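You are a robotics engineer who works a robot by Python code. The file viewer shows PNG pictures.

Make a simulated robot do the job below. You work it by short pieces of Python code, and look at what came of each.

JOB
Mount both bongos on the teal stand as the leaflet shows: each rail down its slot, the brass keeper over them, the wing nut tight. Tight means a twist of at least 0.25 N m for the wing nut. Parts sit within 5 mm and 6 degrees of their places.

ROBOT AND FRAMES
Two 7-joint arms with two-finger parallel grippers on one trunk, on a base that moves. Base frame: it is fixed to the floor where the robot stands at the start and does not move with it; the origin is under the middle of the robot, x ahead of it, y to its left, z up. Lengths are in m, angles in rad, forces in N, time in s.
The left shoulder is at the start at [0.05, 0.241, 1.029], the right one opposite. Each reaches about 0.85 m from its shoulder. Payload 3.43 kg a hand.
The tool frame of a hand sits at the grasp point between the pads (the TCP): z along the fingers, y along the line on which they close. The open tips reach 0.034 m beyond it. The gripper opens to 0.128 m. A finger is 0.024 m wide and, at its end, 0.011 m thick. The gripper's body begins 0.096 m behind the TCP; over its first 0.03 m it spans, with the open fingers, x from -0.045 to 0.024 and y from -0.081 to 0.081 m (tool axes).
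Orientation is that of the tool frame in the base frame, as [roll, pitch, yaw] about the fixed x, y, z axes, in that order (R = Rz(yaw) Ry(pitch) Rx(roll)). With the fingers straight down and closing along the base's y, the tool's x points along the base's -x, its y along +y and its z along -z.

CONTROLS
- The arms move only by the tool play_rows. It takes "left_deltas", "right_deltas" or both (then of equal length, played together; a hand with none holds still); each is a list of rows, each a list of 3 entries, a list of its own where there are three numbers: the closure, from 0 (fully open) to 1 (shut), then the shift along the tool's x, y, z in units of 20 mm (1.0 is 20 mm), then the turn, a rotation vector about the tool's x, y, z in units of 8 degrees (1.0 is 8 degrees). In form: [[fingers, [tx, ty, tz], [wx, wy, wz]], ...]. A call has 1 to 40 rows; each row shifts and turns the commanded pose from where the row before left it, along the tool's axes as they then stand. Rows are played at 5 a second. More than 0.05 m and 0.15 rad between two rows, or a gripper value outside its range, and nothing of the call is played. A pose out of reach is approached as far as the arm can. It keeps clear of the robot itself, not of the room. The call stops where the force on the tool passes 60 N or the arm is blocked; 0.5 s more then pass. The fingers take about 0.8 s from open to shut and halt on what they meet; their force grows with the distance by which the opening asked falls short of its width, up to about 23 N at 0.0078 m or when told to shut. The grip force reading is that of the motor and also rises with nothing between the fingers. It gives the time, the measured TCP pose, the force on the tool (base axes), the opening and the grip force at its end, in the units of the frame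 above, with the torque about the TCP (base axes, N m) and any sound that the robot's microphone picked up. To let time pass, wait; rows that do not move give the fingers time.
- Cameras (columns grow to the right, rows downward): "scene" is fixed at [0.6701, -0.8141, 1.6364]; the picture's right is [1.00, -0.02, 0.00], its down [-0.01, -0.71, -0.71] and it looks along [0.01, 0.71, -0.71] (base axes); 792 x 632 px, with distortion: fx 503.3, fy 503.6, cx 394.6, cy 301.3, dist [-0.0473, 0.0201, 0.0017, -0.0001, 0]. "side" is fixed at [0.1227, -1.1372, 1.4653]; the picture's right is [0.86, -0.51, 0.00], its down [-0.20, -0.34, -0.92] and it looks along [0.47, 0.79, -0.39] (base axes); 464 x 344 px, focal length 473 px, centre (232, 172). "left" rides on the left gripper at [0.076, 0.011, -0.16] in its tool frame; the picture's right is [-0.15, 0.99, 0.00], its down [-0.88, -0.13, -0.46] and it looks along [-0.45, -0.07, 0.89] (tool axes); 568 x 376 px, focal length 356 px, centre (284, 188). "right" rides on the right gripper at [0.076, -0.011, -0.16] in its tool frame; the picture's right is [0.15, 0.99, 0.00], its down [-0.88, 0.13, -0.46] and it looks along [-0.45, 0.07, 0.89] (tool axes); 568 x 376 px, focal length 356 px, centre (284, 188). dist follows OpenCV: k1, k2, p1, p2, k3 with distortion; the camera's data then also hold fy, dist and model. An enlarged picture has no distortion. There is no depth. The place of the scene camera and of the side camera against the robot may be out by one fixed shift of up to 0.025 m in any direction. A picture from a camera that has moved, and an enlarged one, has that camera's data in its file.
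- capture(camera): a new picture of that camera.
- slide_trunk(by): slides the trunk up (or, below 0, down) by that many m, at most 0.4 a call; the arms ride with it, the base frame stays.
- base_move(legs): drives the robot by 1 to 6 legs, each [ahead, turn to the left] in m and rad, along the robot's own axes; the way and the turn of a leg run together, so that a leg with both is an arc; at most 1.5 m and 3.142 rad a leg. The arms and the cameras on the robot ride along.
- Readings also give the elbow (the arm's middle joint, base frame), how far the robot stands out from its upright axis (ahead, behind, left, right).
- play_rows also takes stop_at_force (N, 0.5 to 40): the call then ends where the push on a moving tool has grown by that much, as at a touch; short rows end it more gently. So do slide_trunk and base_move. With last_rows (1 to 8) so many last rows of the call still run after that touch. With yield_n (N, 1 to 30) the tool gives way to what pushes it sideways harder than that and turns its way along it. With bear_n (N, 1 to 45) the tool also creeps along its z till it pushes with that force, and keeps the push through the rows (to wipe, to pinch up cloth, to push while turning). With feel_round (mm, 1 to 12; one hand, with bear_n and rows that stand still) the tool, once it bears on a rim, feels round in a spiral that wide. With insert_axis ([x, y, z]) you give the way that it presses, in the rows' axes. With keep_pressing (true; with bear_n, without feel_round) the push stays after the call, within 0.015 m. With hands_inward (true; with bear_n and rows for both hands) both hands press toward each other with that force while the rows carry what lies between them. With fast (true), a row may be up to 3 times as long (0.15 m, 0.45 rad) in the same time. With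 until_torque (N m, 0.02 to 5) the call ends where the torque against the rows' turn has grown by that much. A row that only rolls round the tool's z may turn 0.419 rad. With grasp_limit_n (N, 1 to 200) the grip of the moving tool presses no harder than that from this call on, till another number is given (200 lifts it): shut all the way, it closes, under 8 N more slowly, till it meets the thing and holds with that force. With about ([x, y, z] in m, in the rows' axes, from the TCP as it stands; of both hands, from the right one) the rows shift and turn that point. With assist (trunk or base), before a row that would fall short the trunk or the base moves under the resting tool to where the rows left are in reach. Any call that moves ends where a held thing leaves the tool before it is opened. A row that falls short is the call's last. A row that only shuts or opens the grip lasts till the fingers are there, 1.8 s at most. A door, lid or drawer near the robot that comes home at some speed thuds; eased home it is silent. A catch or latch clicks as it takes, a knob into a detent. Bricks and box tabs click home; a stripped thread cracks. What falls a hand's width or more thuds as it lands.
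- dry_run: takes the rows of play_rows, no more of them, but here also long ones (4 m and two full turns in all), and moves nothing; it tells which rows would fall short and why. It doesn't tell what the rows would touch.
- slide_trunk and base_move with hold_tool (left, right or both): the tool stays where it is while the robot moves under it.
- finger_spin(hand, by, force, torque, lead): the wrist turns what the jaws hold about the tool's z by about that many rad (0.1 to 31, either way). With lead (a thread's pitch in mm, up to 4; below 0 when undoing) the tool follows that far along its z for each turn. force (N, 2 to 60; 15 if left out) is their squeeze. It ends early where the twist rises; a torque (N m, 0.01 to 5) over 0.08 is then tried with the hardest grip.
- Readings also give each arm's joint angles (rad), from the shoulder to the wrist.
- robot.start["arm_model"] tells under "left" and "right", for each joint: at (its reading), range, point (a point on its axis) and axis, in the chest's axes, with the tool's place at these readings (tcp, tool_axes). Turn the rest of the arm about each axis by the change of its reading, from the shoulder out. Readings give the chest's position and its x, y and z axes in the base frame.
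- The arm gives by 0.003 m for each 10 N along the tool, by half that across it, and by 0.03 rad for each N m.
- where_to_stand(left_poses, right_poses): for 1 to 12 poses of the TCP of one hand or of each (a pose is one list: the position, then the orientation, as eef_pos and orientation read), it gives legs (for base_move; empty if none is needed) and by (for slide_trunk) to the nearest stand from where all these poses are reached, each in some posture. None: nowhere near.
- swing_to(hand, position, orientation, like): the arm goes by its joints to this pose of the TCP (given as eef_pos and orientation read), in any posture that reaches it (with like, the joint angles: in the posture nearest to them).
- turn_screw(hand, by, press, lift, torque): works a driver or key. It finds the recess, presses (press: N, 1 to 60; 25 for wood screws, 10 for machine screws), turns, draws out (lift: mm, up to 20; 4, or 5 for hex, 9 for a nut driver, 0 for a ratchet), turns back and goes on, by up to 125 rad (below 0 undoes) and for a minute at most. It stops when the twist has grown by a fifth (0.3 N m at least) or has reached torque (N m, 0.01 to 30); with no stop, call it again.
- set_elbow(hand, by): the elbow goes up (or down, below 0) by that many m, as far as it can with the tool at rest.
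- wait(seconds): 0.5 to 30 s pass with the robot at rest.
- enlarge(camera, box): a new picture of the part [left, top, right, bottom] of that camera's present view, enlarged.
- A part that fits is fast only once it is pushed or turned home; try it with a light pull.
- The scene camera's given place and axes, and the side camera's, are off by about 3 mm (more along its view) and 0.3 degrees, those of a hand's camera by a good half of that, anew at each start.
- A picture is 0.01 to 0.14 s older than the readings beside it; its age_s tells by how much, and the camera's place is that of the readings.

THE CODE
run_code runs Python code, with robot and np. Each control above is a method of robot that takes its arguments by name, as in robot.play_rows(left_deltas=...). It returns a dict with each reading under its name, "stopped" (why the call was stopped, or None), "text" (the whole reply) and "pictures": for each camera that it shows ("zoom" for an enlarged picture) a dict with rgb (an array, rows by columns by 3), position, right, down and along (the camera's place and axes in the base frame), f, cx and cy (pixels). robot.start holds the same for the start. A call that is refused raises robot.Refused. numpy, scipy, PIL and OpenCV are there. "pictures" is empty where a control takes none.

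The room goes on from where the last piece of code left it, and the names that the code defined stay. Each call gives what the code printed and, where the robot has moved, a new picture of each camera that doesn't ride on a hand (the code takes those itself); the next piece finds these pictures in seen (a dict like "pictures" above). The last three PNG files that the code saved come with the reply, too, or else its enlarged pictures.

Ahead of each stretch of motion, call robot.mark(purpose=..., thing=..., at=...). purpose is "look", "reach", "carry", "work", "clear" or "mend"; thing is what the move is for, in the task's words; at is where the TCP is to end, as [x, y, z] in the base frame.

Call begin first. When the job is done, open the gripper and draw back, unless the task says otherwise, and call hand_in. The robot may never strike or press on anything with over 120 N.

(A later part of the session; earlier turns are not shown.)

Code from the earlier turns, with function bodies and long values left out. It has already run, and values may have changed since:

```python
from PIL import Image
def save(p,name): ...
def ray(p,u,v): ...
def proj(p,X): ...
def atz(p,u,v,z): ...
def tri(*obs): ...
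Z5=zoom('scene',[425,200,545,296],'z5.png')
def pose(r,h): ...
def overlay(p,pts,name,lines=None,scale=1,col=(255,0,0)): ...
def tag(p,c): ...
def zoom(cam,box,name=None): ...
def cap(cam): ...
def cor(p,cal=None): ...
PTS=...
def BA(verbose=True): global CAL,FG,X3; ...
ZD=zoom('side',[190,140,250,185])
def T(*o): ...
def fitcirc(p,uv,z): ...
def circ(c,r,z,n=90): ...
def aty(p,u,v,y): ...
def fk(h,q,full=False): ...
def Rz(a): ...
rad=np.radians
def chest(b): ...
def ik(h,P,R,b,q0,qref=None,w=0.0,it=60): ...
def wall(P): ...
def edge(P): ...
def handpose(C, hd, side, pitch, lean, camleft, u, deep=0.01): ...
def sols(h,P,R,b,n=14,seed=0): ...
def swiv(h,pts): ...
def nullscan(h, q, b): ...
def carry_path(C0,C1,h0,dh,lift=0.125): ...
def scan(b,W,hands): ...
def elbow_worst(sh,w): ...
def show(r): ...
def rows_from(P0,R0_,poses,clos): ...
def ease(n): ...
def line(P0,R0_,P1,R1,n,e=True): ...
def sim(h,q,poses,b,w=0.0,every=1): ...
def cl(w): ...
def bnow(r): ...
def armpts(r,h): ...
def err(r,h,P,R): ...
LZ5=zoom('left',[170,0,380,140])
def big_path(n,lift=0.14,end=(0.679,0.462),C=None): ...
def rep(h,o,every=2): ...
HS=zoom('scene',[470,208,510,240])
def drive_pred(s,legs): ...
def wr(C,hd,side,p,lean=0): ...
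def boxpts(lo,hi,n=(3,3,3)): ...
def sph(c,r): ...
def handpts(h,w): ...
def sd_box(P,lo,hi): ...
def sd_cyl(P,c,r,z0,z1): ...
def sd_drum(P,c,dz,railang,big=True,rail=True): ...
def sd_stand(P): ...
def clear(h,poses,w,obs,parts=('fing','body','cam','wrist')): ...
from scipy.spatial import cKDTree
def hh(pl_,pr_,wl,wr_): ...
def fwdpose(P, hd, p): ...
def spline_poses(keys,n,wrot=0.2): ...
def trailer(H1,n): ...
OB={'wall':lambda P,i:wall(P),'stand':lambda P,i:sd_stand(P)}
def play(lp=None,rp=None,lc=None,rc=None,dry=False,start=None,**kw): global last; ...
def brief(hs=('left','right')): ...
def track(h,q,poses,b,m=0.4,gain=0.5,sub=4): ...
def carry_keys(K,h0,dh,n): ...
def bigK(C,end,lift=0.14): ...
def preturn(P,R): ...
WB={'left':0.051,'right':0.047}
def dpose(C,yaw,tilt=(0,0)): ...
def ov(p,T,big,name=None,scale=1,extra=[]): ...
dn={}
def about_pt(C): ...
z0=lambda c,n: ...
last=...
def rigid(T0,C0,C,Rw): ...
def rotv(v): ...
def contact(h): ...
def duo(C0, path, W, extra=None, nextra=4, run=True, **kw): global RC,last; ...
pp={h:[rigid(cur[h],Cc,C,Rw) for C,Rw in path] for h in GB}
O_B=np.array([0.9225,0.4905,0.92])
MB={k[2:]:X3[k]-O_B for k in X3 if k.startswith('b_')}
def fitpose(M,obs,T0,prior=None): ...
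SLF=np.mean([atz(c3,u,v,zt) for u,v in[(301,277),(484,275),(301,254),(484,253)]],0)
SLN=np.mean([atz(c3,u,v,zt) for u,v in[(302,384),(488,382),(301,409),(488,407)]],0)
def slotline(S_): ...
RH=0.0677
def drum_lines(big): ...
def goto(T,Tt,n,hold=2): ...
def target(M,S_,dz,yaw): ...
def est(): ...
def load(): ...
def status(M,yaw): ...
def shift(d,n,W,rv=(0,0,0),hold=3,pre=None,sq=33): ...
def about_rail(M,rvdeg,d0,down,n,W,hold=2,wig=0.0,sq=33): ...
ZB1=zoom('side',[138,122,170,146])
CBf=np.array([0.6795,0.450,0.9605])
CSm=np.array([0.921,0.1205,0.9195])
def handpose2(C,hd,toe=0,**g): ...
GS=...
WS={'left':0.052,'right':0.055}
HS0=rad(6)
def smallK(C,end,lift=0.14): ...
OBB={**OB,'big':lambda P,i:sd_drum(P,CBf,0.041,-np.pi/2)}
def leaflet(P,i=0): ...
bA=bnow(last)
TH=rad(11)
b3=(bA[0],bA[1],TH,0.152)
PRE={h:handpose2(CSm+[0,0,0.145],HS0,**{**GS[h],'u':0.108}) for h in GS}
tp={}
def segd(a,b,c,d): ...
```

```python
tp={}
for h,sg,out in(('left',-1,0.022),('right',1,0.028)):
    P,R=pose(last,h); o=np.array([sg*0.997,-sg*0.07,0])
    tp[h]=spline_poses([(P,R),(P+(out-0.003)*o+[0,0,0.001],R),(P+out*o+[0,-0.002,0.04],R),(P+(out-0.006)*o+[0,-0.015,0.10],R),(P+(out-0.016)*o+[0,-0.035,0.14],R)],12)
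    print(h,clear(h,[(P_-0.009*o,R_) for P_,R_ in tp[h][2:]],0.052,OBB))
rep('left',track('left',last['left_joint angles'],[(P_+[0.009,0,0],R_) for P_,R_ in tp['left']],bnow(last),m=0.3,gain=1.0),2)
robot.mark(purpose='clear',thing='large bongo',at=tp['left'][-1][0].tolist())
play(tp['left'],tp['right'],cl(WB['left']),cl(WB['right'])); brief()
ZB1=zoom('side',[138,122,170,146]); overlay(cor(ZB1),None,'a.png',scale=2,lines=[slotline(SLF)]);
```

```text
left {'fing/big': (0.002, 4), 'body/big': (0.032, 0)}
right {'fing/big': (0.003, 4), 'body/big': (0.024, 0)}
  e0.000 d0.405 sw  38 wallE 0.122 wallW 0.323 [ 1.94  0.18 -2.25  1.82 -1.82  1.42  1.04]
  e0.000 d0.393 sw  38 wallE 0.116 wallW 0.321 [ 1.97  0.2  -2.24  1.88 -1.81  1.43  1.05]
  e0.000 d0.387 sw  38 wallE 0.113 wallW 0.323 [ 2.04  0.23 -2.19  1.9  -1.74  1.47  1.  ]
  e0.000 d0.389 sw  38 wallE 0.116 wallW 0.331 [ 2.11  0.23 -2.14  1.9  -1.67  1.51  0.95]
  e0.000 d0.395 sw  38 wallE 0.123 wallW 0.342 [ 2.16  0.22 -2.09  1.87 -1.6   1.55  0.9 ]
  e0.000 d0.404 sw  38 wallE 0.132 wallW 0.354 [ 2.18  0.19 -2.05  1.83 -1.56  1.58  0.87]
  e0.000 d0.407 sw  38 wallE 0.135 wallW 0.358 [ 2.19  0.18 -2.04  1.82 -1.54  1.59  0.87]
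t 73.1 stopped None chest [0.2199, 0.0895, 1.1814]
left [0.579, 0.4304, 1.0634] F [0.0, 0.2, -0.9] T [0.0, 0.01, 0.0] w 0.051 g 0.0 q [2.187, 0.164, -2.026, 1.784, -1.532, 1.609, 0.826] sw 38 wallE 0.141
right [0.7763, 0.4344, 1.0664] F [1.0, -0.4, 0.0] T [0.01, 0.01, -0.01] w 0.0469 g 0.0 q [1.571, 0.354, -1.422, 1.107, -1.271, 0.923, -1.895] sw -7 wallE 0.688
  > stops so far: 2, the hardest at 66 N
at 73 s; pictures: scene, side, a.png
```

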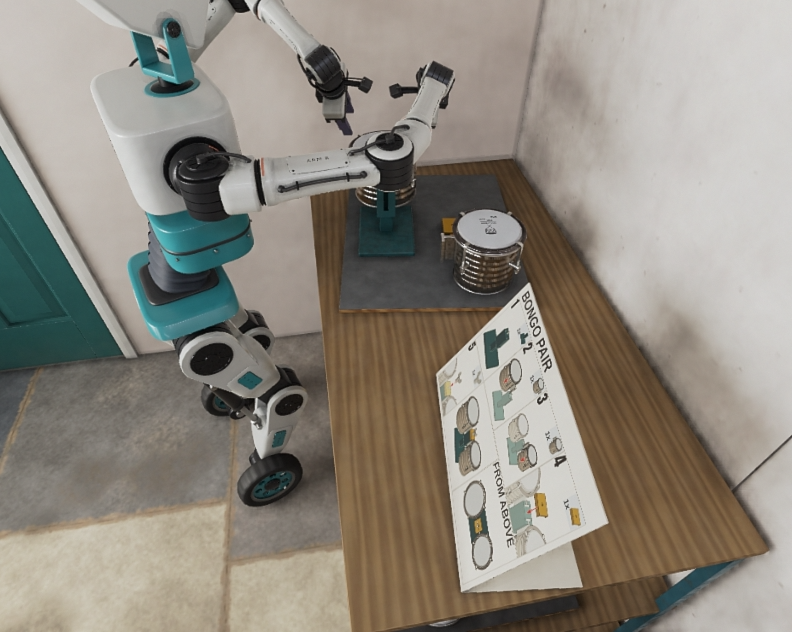

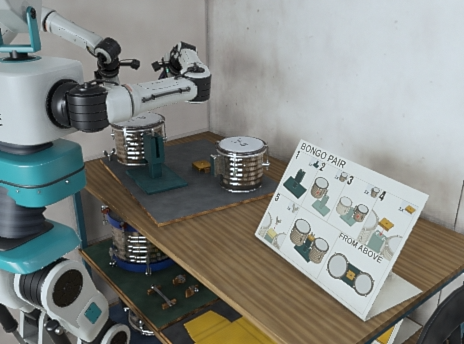

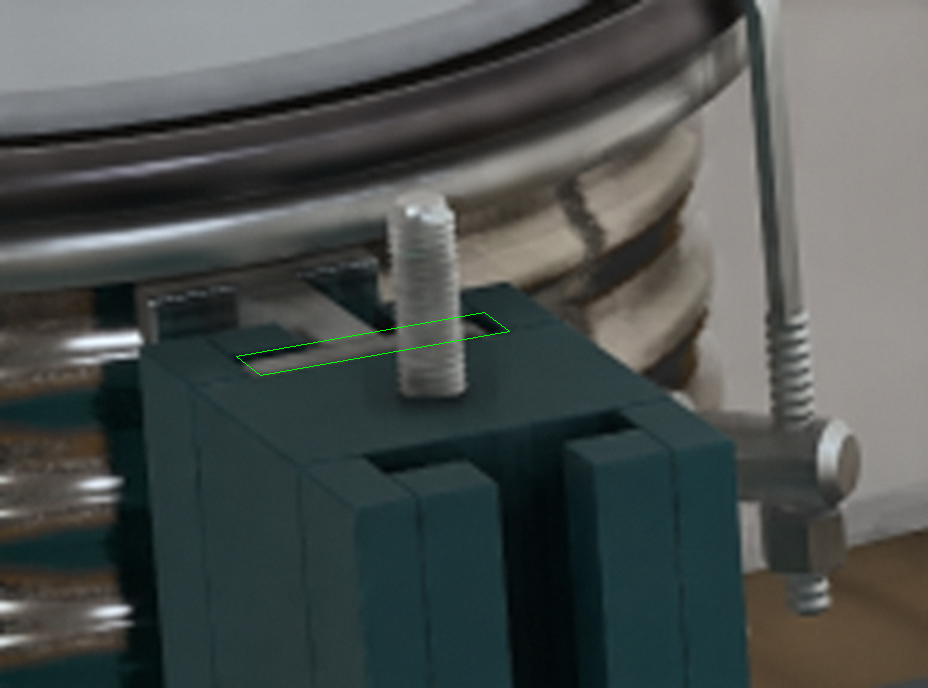

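```python
PRE={h:handpose2(CSm+[0,0,0.085],HS0,**{**GS[h],'u':0.112}) for h in GS}
robot.mark(purpose='reach',thing='small bongo',at=PRE['left'][0].tolist())
last=robot.base_move(legs=[[0.0,float(TH-bnow(last)[2])]]); brief(); print(last['robot x, y, heading'])
OS={**OBB,'small':lambda P,i:sd_drum(P,CSm,0,np.pi,False)}
tp={}
for h in GS:
    P,R=pose(last,h); L_=line(P,R,*PRE[h],22)
    tp[h]=[(P_+[0,0,0.025*np.sin(np.pi*t)],R_) for (P_,R_),t in zip(L_,ease(22))]
    print(h,clear(h,tp[h],0.052,OS),max(np.linalg.norm(r_[2]) for r_ in rows_from(P,R,tp[h],0))*rad(8))
    rep(h,track(h,last[h+'_joint angles'],tp[h],bnow(last),gain=1.0),4)
print(np.round([hh([a],[b_],0.05,0.05) for a,b_ in zip(tp['left'],tp['right'])],3)); print(play(tp['left'],tp['right'],0.6,0.6,dry=True))
```

```text
t 74.6 stopped None chest [0.2198, 0.0899, 1.1814]
left [0.6714, 0.2938, 1.0634] F [-0.7, 0.1, -0.1] T [-0.04, -0.03, -0.01] w 0.051 g 0.0 q [2.187, 0.164, -2.026, 1.785, -1.532, 1.609, 0.826] sw 38 wallE 0.221
right [0.8562, 0.2339, 1.0674] F [-0.1, -0.2, -0.5] T [-0.02, -0.02, -0.03] w 0.0469 g 0.0 q [1.571, 0.356, -1.424, 1.115, -1.274, 0.918, -1.883] sw -7 wallE 0.824
  > stops so far: 2, the hardest at 66 N
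[0.217, 0.0923, 0.197]
left {'fing/stand': (0.048, 0), 'fing/small': (0.025, 21)} 0.13851266553660221
  e0.000 d0.421 sw  38 wallE 0.221 wallW 0.488 [ 2.18  0.17 -2.02  1.75 -1.52  1.6   0.84]
  e0.000 d0.465 sw  35 wallE 0.225 wallW 0.485 [ 2.12  0.15 -2.    1.54 -1.47  1.57  1.  ]
  e0.000 d0.513 sw  30 wallE 0.231 wallW 0.469 [ 2.04  0.13 -1.96  1.28 -1.41  1.48  1.26]
  e0.000 d0.546 sw  26 wallE 0.238 wallW 0.447 [ 1.93  0.11 -1.93  1.06 -1.38  1.33  1.59]
  e0.000 d0.563 sw  23 wallE 0.245 wallW 0.434 [ 1.83  0.08 -1.92  0.93 -1.39  1.12  1.97]
  e0.000 d0.573 sw  23 wallE 0.256 wallW 0.433 [ 1.76  0.05 -1.93  0.84 -1.43  0.95  2.26]
  e0.000 d0.575 sw  23 wallE 0.259 wallW 0.434 [ 1.75  0.04 -1.93  0.83 -1.44  0.93  2.31]
right {'fing/small': (0.032, 21)} 0.06667183089155232
  e0.000 d0.537 sw  -6 wallE 0.827 wallW 0.627 [ 1.58  0.37 -1.44  1.13 -1.29  0.92 -1.84]
  e0.000 d0.529 sw  -3 wallE 0.844 wallW 0.643 [ 1.64  0.42 -1.5   1.18 -1.34  0.93 -1.64]
  e0.000 d0.525 sw   1 wallE 0.859 wallW 0.663 [ 1.7   0.48 -1.57  1.21 -1.41  0.99 -1.39]
  e0.000 d0.529 sw   5 wallE 0.866 wallW 0.683 [ 1.74  0.5  -1.65  1.18 -1.46  1.07 -1.18]
  e0.000 d0.541 sw   7 wallE 0.864 wallW 0.700 [ 1.75  0.49 -1.71  1.1  -1.49  1.14 -1.04]
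  e0.000 d0.554 sw   9 wallE 0.857 wallW 0.713 [ 1.73  0.47 -1.75  1.01 -1.5   1.19 -0.96]
  e0.000 d0.556 sw  10 wallE 0.856 wallW 0.715 [ 1.73  0.46 -1.76  0.99 -1.5   1.2  -0.95]
[0.01  0.007 0.007 0.012 0.024 0.029 0.023 0.024 0.027 0.028 0.034 0.045
 0.057 0.071 0.081 0.086 0.091 0.096 0.101 0.104 0.108 0.11 ]
every row is in reach
at 75 s; pictures: scene, side
```

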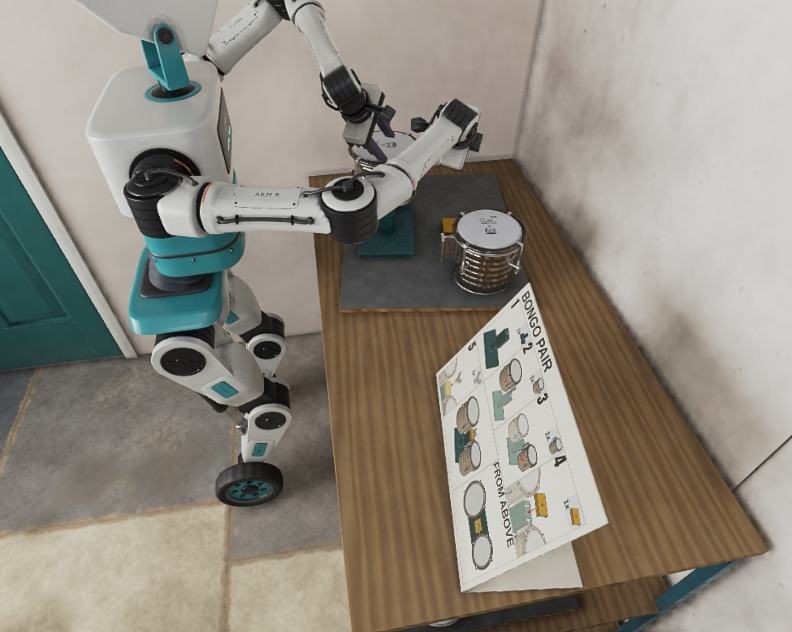

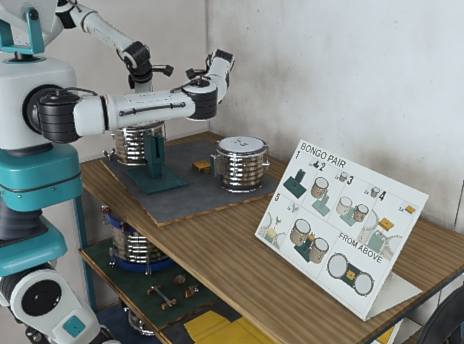

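```python
for h,n in(('left',24),('right',15)):
    P,R=pose(last,h); tp[h]=[(P_+[0,0,0.025*np.sin(np.pi*t)],R_) for (P_,R_),t in zip(line(P,R,*PRE[h],n),ease(n))]; tp[h]+=[tp[h][-1]]*(24-n)
print(np.round([hh([a],[b_],0.05,0.05) for a,b_ in zip(tp['left'],tp['right'])],3))
play(tp['left'],tp['right'],cl(WS['left']),cl(WS['right'])); brief()
for h in GS: print(err(last,h,*PRE[h]))
L8=cap('left'); R8=cap('right'); Image.fromarray(np.vstack([np.array(overlay(L8,None,None,scale=2))[:620],np.array(overlay(R8,None,None,scale=2))[:500]])).save('a.png')
Z13=zoom('scene',[364,162,408,197],'b.png'); Z14=zoom('side',[138,122,170,146]); overlay(cor(Z14),None,'c.png',scale=2,lines=[slotline(SLN)]);
```

```text
[0.01  0.009 0.008 0.014 0.024 0.037 0.046 0.043 0.045 0.052 0.059 0.065
 0.071 0.078 0.086 0.092 0.1   0.106 0.105 0.106 0.108 0.108 0.109 0.11 ]
t 80.6 stopped None chest [0.2199, 0.0895, 1.1812]
left [0.9145, 0.23, 0.9952] F [0.2, -0.7, 0.8] T [0.02, -0.01, 0.02] w 0.051 g 0.0 q [1.735, 0.045, -1.904, 0.827, -1.473, 0.939, 2.311] sw 21 wallE 0.258
right [0.9356, 0.0102, 1.0002] F [0.4, -0.2, -0.1] T [0.01, 0.01, -0.06] w 0.0551 g 0.1 q [1.724, 0.456, -1.754, 0.979, -1.504, 1.208, -0.958] sw 9 wallE 0.854
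  > stops so far: 2, the hardest at 66 N
(array([-0. , -1. , -0.8]), array([ 0.09, -0.02, -0.06]))
(array([0.9, 0.2, 1.3]), array([-0.18,  0.18,  0.05]))
at 81 s; pictures: scene, side, a.png, b.png, c.png
```

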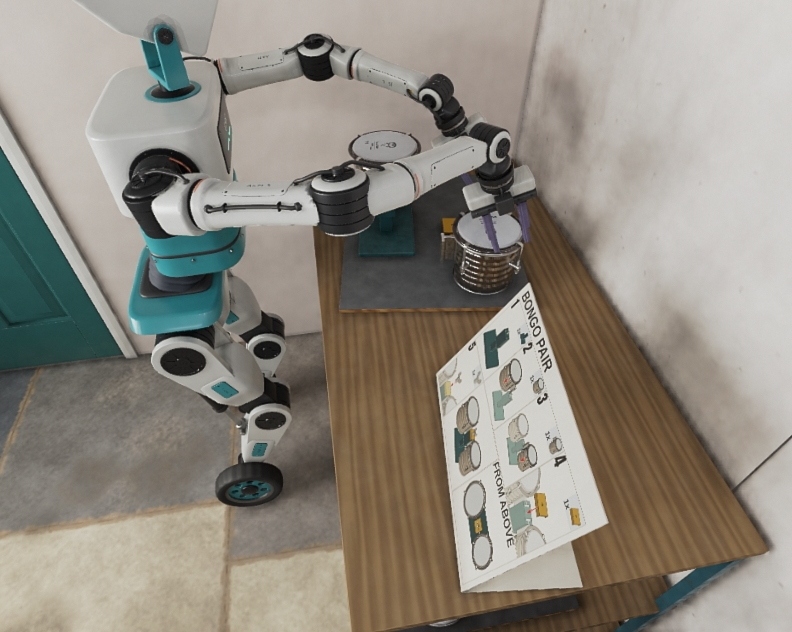

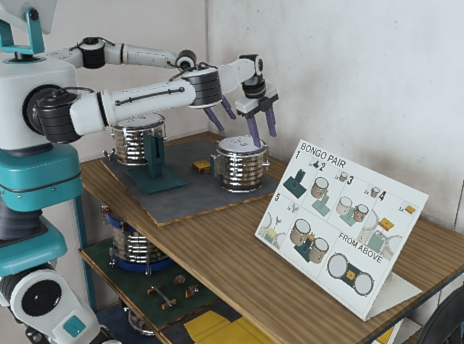

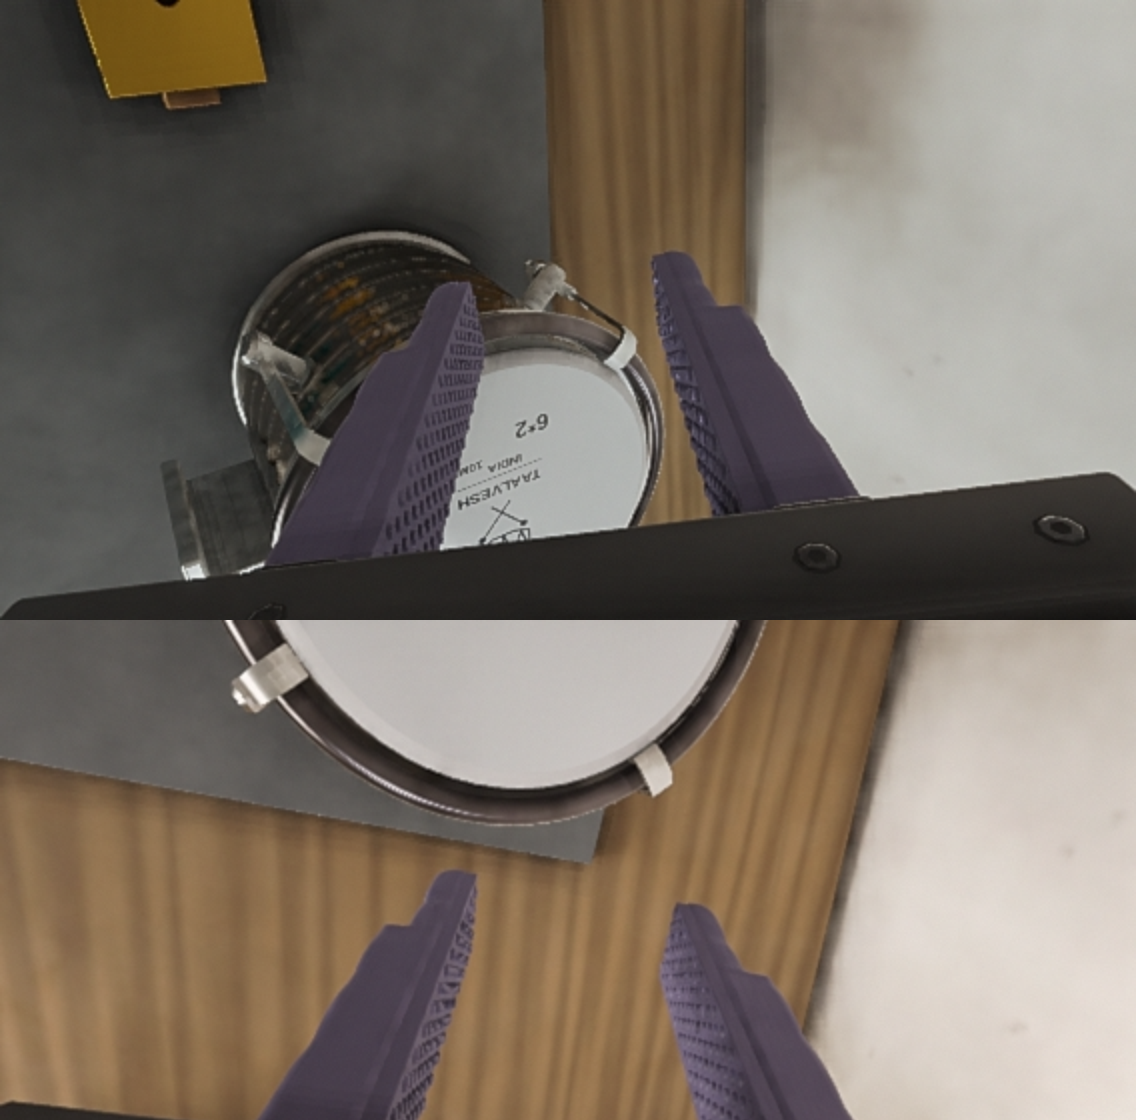

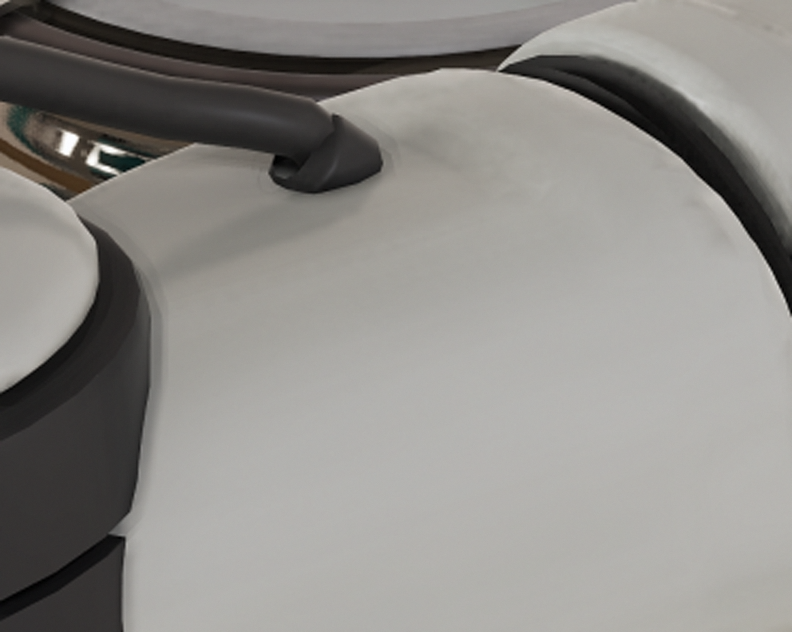

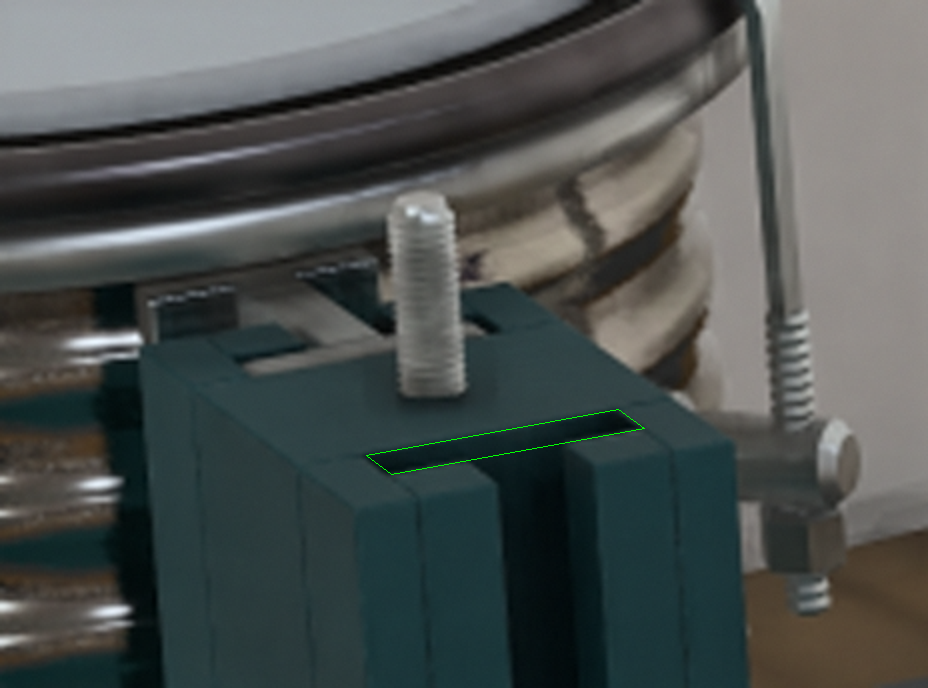

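```python
LZ10=zoom('left',[70,160,290,305])
PTS['s_lug']=[(Z5,235,453,1.5),(ZD,342,249.5,1.5),(LZ5,336,17,3)]
PTS['s_mm']=[(HS,233,239,2),(LZ5,204.5,352.5,1.5)]
BA(False)
O_S=np.array([0.9210,0.1203,0.92])
MS={k[2:]:X3[k]-O_S for k in X3 if k.startswith('s_')}; rms=(MS['railn']+MS['railf'])/2; MS['rt']=rms; MS['rb']=rms-[0,0,RH]; print(MS)
MB.update({k[2:]:X3[k]-O_B for k in X3 if k.startswith('b_')})
TS0=(O_S,np.eye(3)); Z15=zoom('scene',[425,200,545,296])
Image.fromarray(np.vstack([np.array(ov(L8,TS0,False,scale=2))[200:620],np.array(ov(R8,TS0,False,scale=2))[:300],np.array(ov(LZ10,TS0,False,scale=2))])).save('a.png'); ov(Z15,TS0,False,'b.png');
```

```text
{'dot+': array([ 0.0098, -0.006 ,  0.0108]), 'dot-': array([-0.0092, -0.0058,  0.0107]), 'star': array([0.0163, 0.0416, 0.0095]), 'line-': array([-0.0187,  0.0235,  0.0109]), 'line+': array([0.0194, 0.0232, 0.0109]), 'railn': array([-0.1086, -0.015 , -0.0157]), 'railf': array([-0.108 ,  0.0146, -0.0156]), 'lug': array([-0.069 , -0.069 , -0.0565]), 'mm': array([-0.0198,  0.0335,  0.011 ]), 'rt': array([-0.1083, -0.0002, -0.0157]), 'rb': array([-0.1083, -0.0002, -0.0834])}
at 81 s; pictures: a.png, b.png
```

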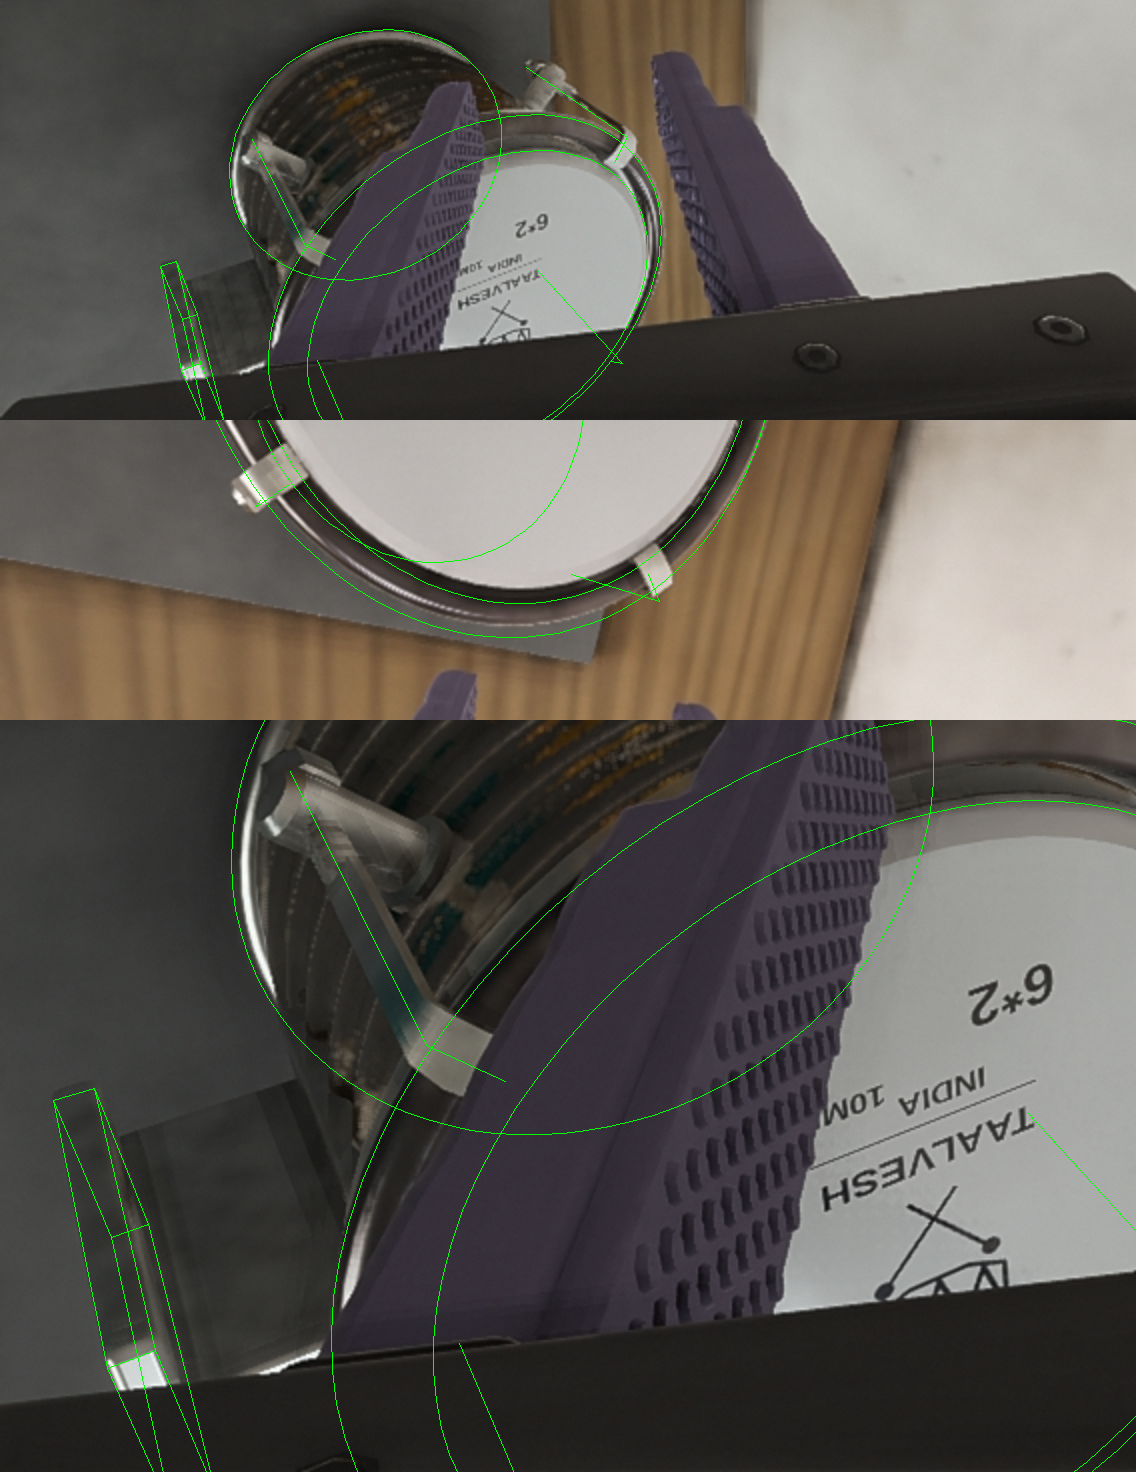

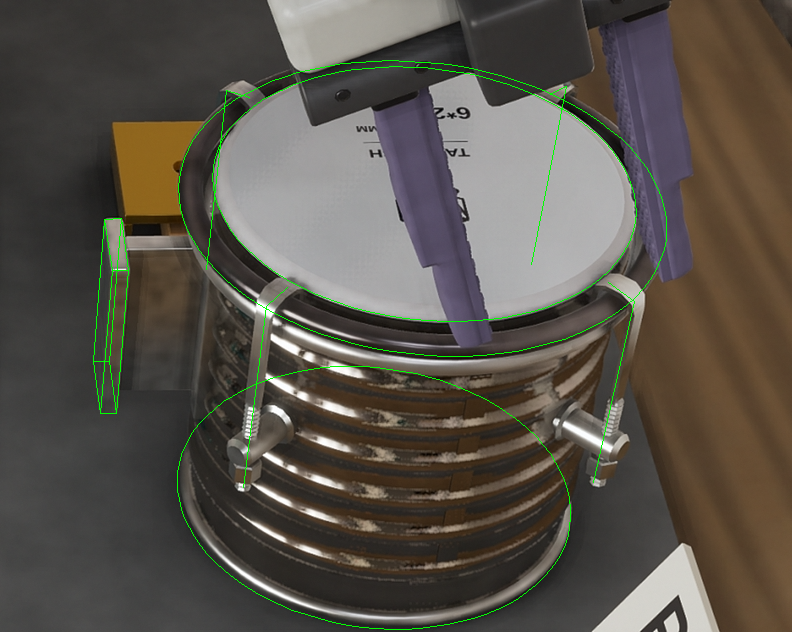

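```python
CSm=np.array([0.9215,0.1210,0.9205])
for h in GS:
    dn[h]=spline_poses([pose(last,h),handpose2(CSm+[0,0,0.04],HS0,**{**GS[h],'u':0.109}),handpose2(CSm,HS0,**{**GS[h],'u':0.101})],7); print(h,clear(h,dn[h],WS[h],OS))
robot.mark(purpose='reach',thing='small bongo',at=dn['left'][-1][0].tolist())
play(dn['left'],dn['right'],cl(WS['left']),cl(WS['right']),stop_at_force=6); brief()
Z15=zoom('scene',[425,200,545,296]); ov(Z15,TS0,False,'b.png'); L8=cap('left'); R8=cap('right')
Image.fromarray(np.vstack([np.array(ov(L8,TS0,False,scale=2))[:640],np.array(ov(R8,TS0,False,scale=2))[:540]])).save('a.png')
```

```text
left {'fing/small': (0.003, 3)}
right {'fing/small': (0.004, 6)}
t 84.6 stopped None chest [0.2199, 0.0894, 1.1812]
left [0.9156, 0.2204, 0.9128] F [-0.1, 0.2, -0.7] T [-0.01, -0.01, 0.0] w 0.051 g 0.2 q [1.59, -0.009, -1.955, 0.759, -1.541, 0.817, 2.342] sw 21 wallE 0.274
right [0.9337, 0.0213, 0.9125] F [-0.2, 0.3, -0.4] T [0.0, -0.01, -0.05] w 0.0551 g 0.2 q [1.581, 0.433, -1.782, 0.97, -1.564, 1.058, -0.922] sw 11 wallE 0.848
  > stops so far: 2, the hardest at 66 N
at 85 s; pictures: scene, side, b.png, a.png
```

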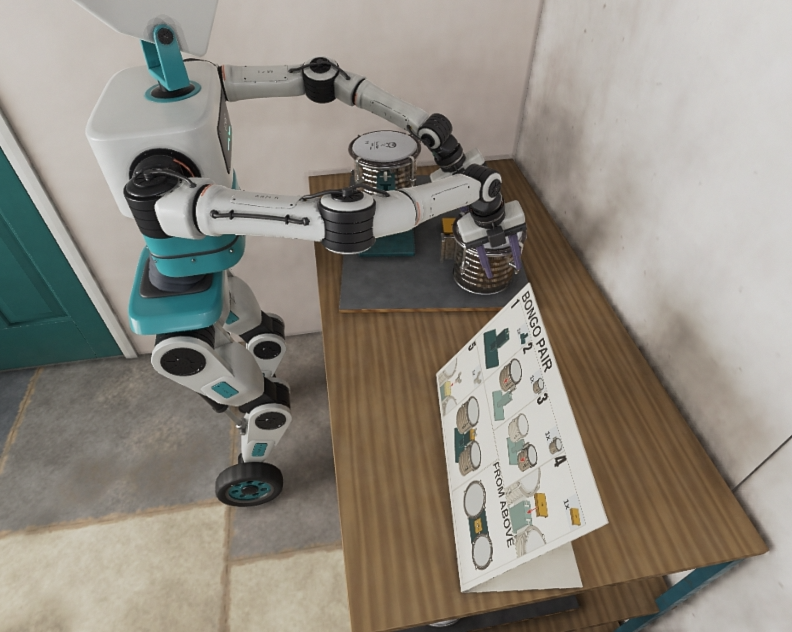

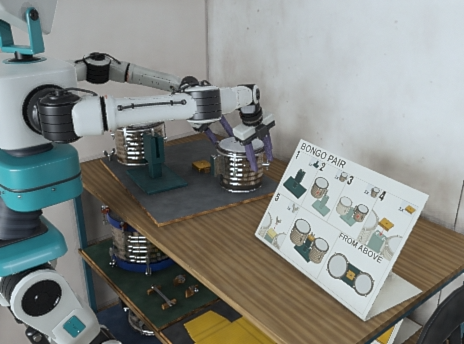

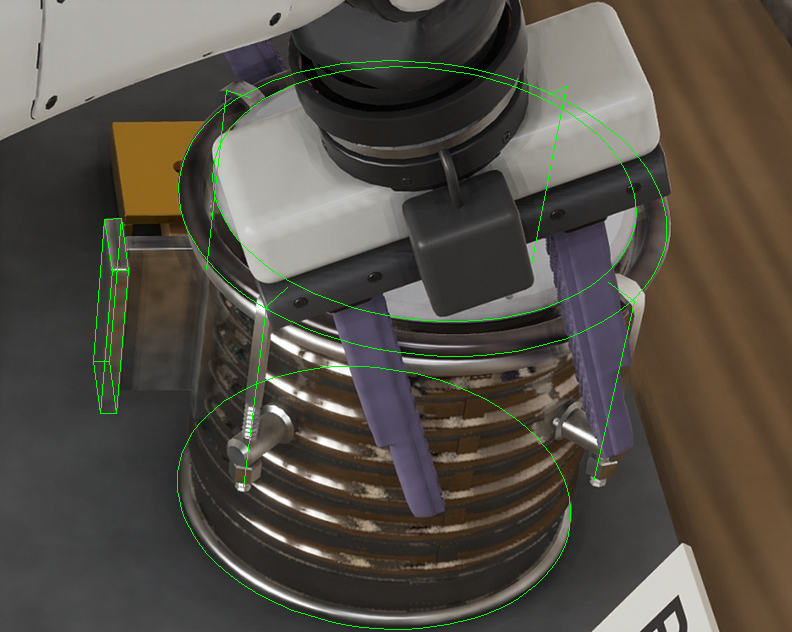

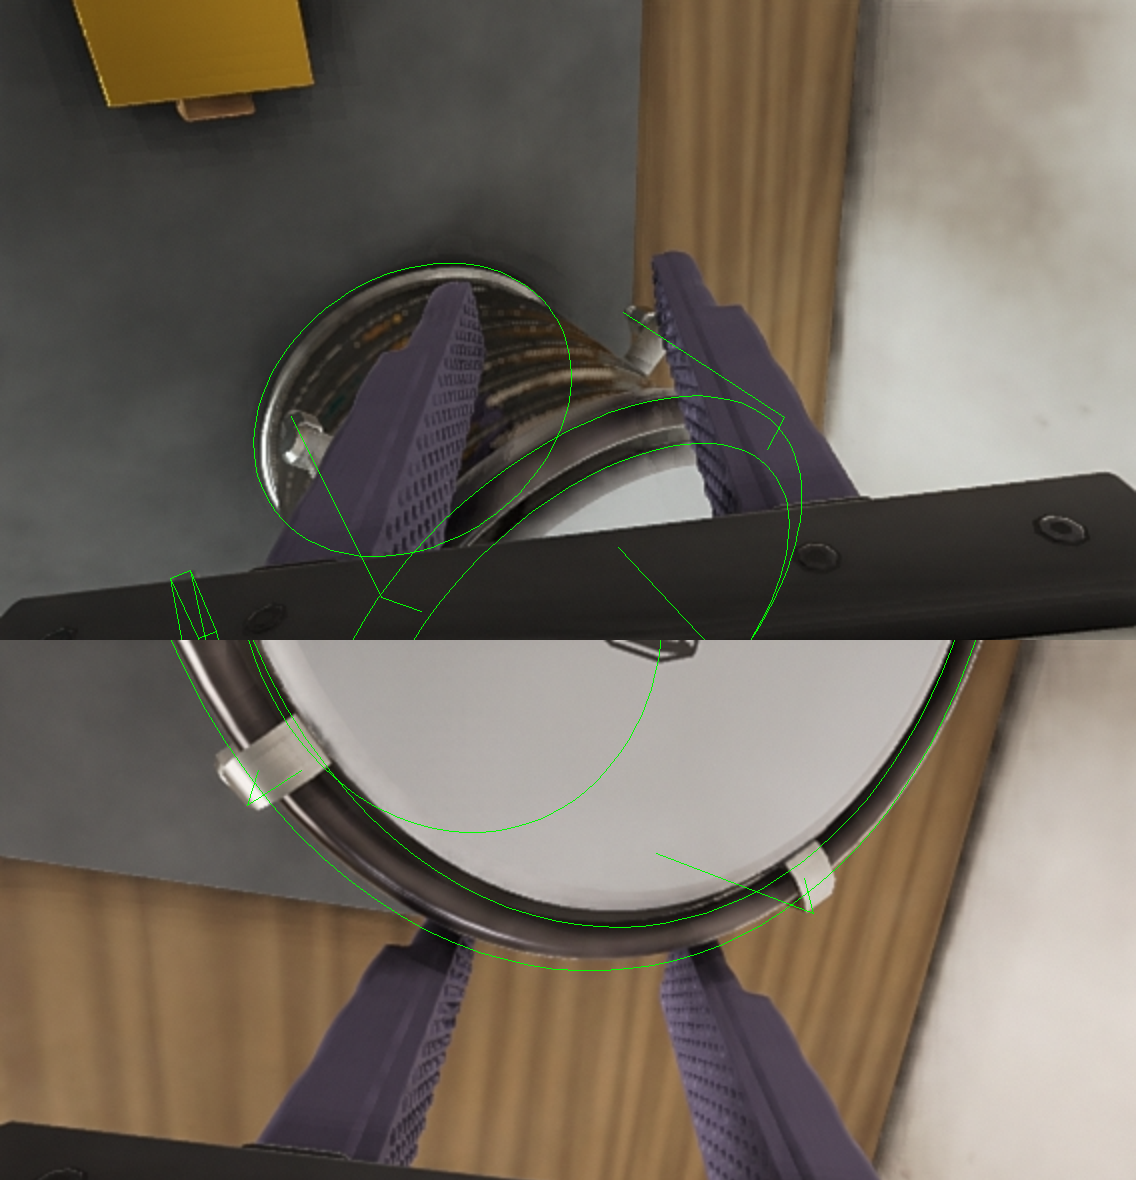

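```python
GB=GS; RC={h:pose(last,h)[1] for h in GS}; before={h:pose(last,h) for h in GS}
duo(CSm,[(CSm,np.eye(3))]*8,WS,bear_n=33,hands_inward=True); brief()
for h in GS: print(err(last,h,*before[h]),contact(h))
Z15=zoom('scene',[425,200,545,296]); ov(Z15,TS0,False,'b.png'); L8=cap('left'); R8=cap('right')
Image.fromarray(np.vstack([np.array(overlay(L8,None,None,scale=2))[:640],np.array(overlay(R8,None,None,scale=2))[:540]])).save('a.png')
```

```text
t 86.3 stopped None chest [0.2191, 0.0896, 1.1822]
left [0.9201, 0.2158, 0.9125] F [-5.9, 32.9, -0.4] T [0.07, 0.01, -0.97] w 0.0515 g 0.3 q [1.574, -0.059, -1.948, 0.679, -1.539, 0.843, 2.3] sw 21 wallE 0.289
right [0.9336, 0.0277, 0.9118] F [1.6, -33.7, 3.3] T [-0.04, 0.2, 0.78] w 0.0556 g 1.8 q [1.578, 0.393, -1.782, 0.929, -1.574, 1.079, -0.925] sw 11 wallE 0.836
  > stops so far: 2, the hardest at 66 N
(array([ 4.5, -4.6, -0.3]), array([ 1.77,  0.11, -0.23])) [-0.0151 -0.0253 -0.011 ]
(array([-0.1,  6.4, -0.7]), array([-1.4 ,  0.11,  0.2 ])) [ 0.0135 -0.0222 -0.0045]
at 86 s; pictures: scene, side, b.png, a.png
```

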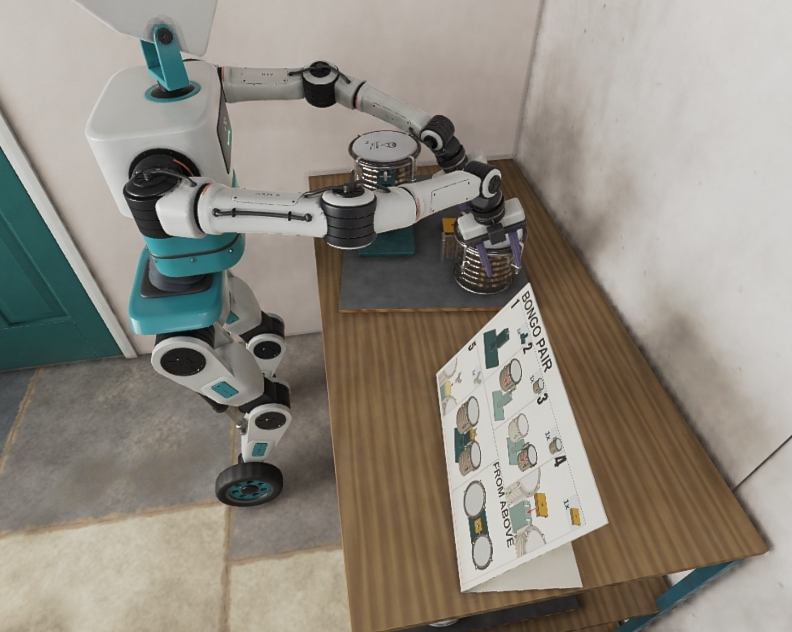

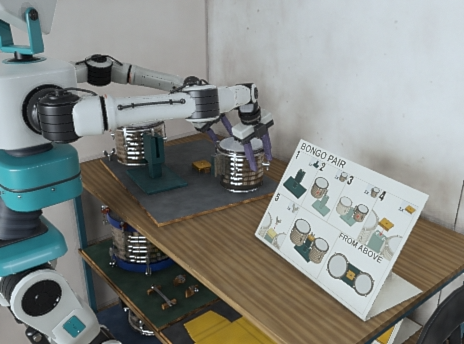

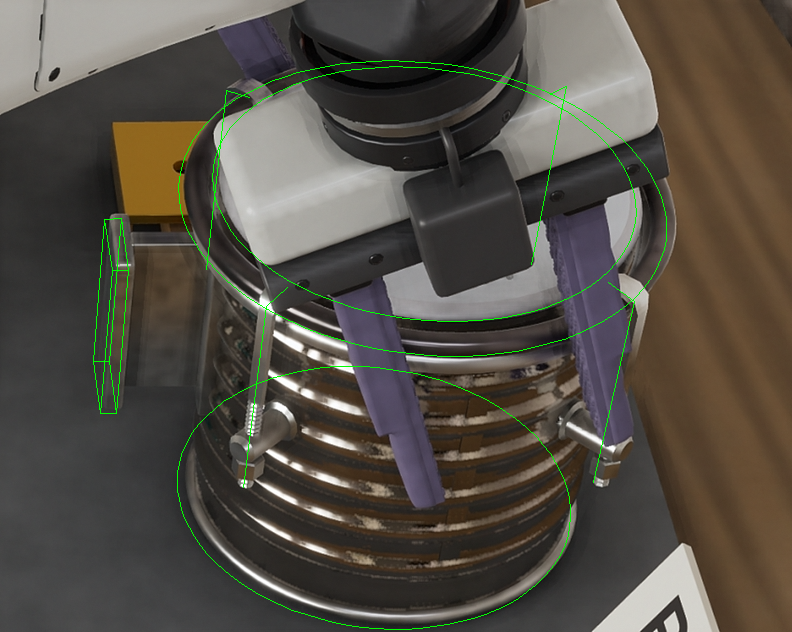

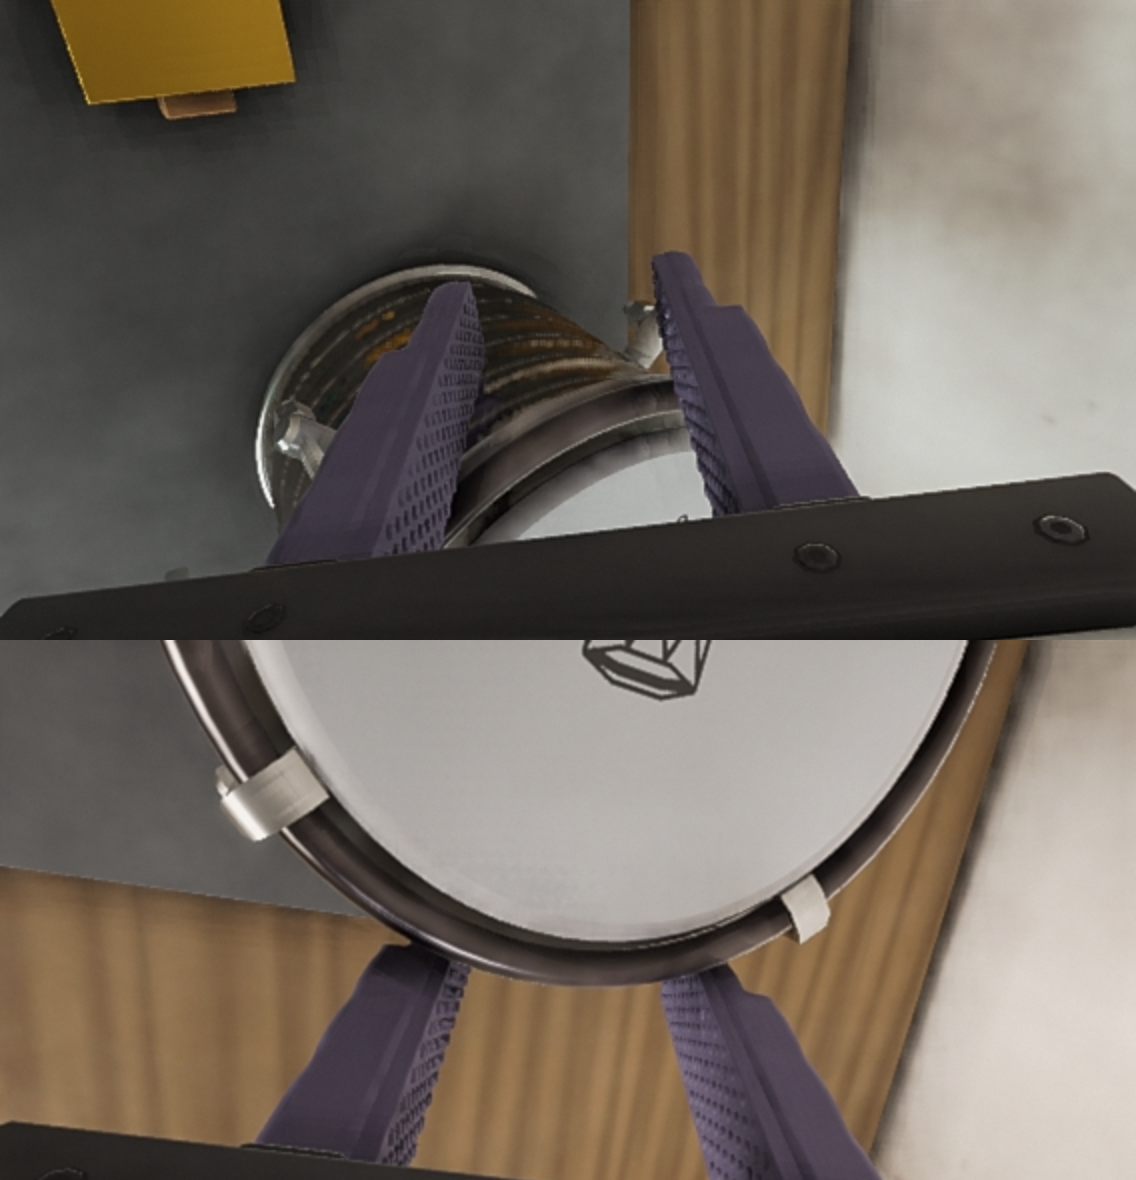

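```python
def toe_lift(toes,lift,W,sq=33):
    global RC
    ps={}
    for h in toes:
        P,R=pose(last,h); piv=P+R@contact(h)
        a=[rigid((P,R),piv,piv,Rz(rad(toes[h])*t)) for t in(0.5,1,1)]
        ps[h]=a+([(a[-1][0]+[0,0,lift*t],a[-1][1]) for t in ease(5)] if lift else []); ps[h]+=[ps[h][-1]]*2
        RC[h]=RC[h]@(R.T@a[-1][1])
    play(ps['left'],ps['right'],cl(W['left']),cl(W['right']),bear_n=sq,hands_inward=True)
robot.mark(purpose='carry',thing='small bongo',at=[0.775,0.185,0.953])
toe_lift({'left':-3.0,'right':1.9},0.03,WS); brief()
for h in GS: print(err(last,h,*before[h]),contact(h))
Z15=zoom('scene',[425,190,545,286]); ov(Z15,(O_S+[0.002,0.001,0.026],np.eye(3)),False,'b.png'); L8=cap('left'); R8=cap('right')
Image.fromarray(np.vstack([np.array(overlay(L8,None,None,scale=2))[:640],np.array(overlay(R8,None,None,scale=2))[:540]])).save('a.png')
```

```text
t 88.5 stopped None chest [0.2194, 0.09, 1.1826]
left [0.9226, 0.2169, 0.9381] F [-4.4, 33.5, -3.8] T [-0.08, -0.06, -0.35] w 0.0522 g 2.2 q [1.616, -0.037, -1.911, 0.703, -1.511, 0.876, 2.25] sw 19 wallE 0.282
right [0.9379, 0.0276, 0.9374] F [3.3, -32.8, -3.2] T [0.2, -0.03, 0.03] w 0.0558 g 2.4 q [1.618, 0.401, -1.766, 0.941, -1.562, 1.119, -0.937] sw 10 wallE 0.838
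  > stops so far: 2, the hardest at 66 N
(array([ 7. , -3.5, 25.3]), array([ 1.14,  0.22, -1.86])) [-0.013  -0.0067 -0.0067]
(array([ 4.2,  6.3, 24.9]), array([-1.32, -0.06,  0.58])) [ 0.012   0.0014 -0.0059]
at 89 s; pictures: scene, side, b.png, a.png
```

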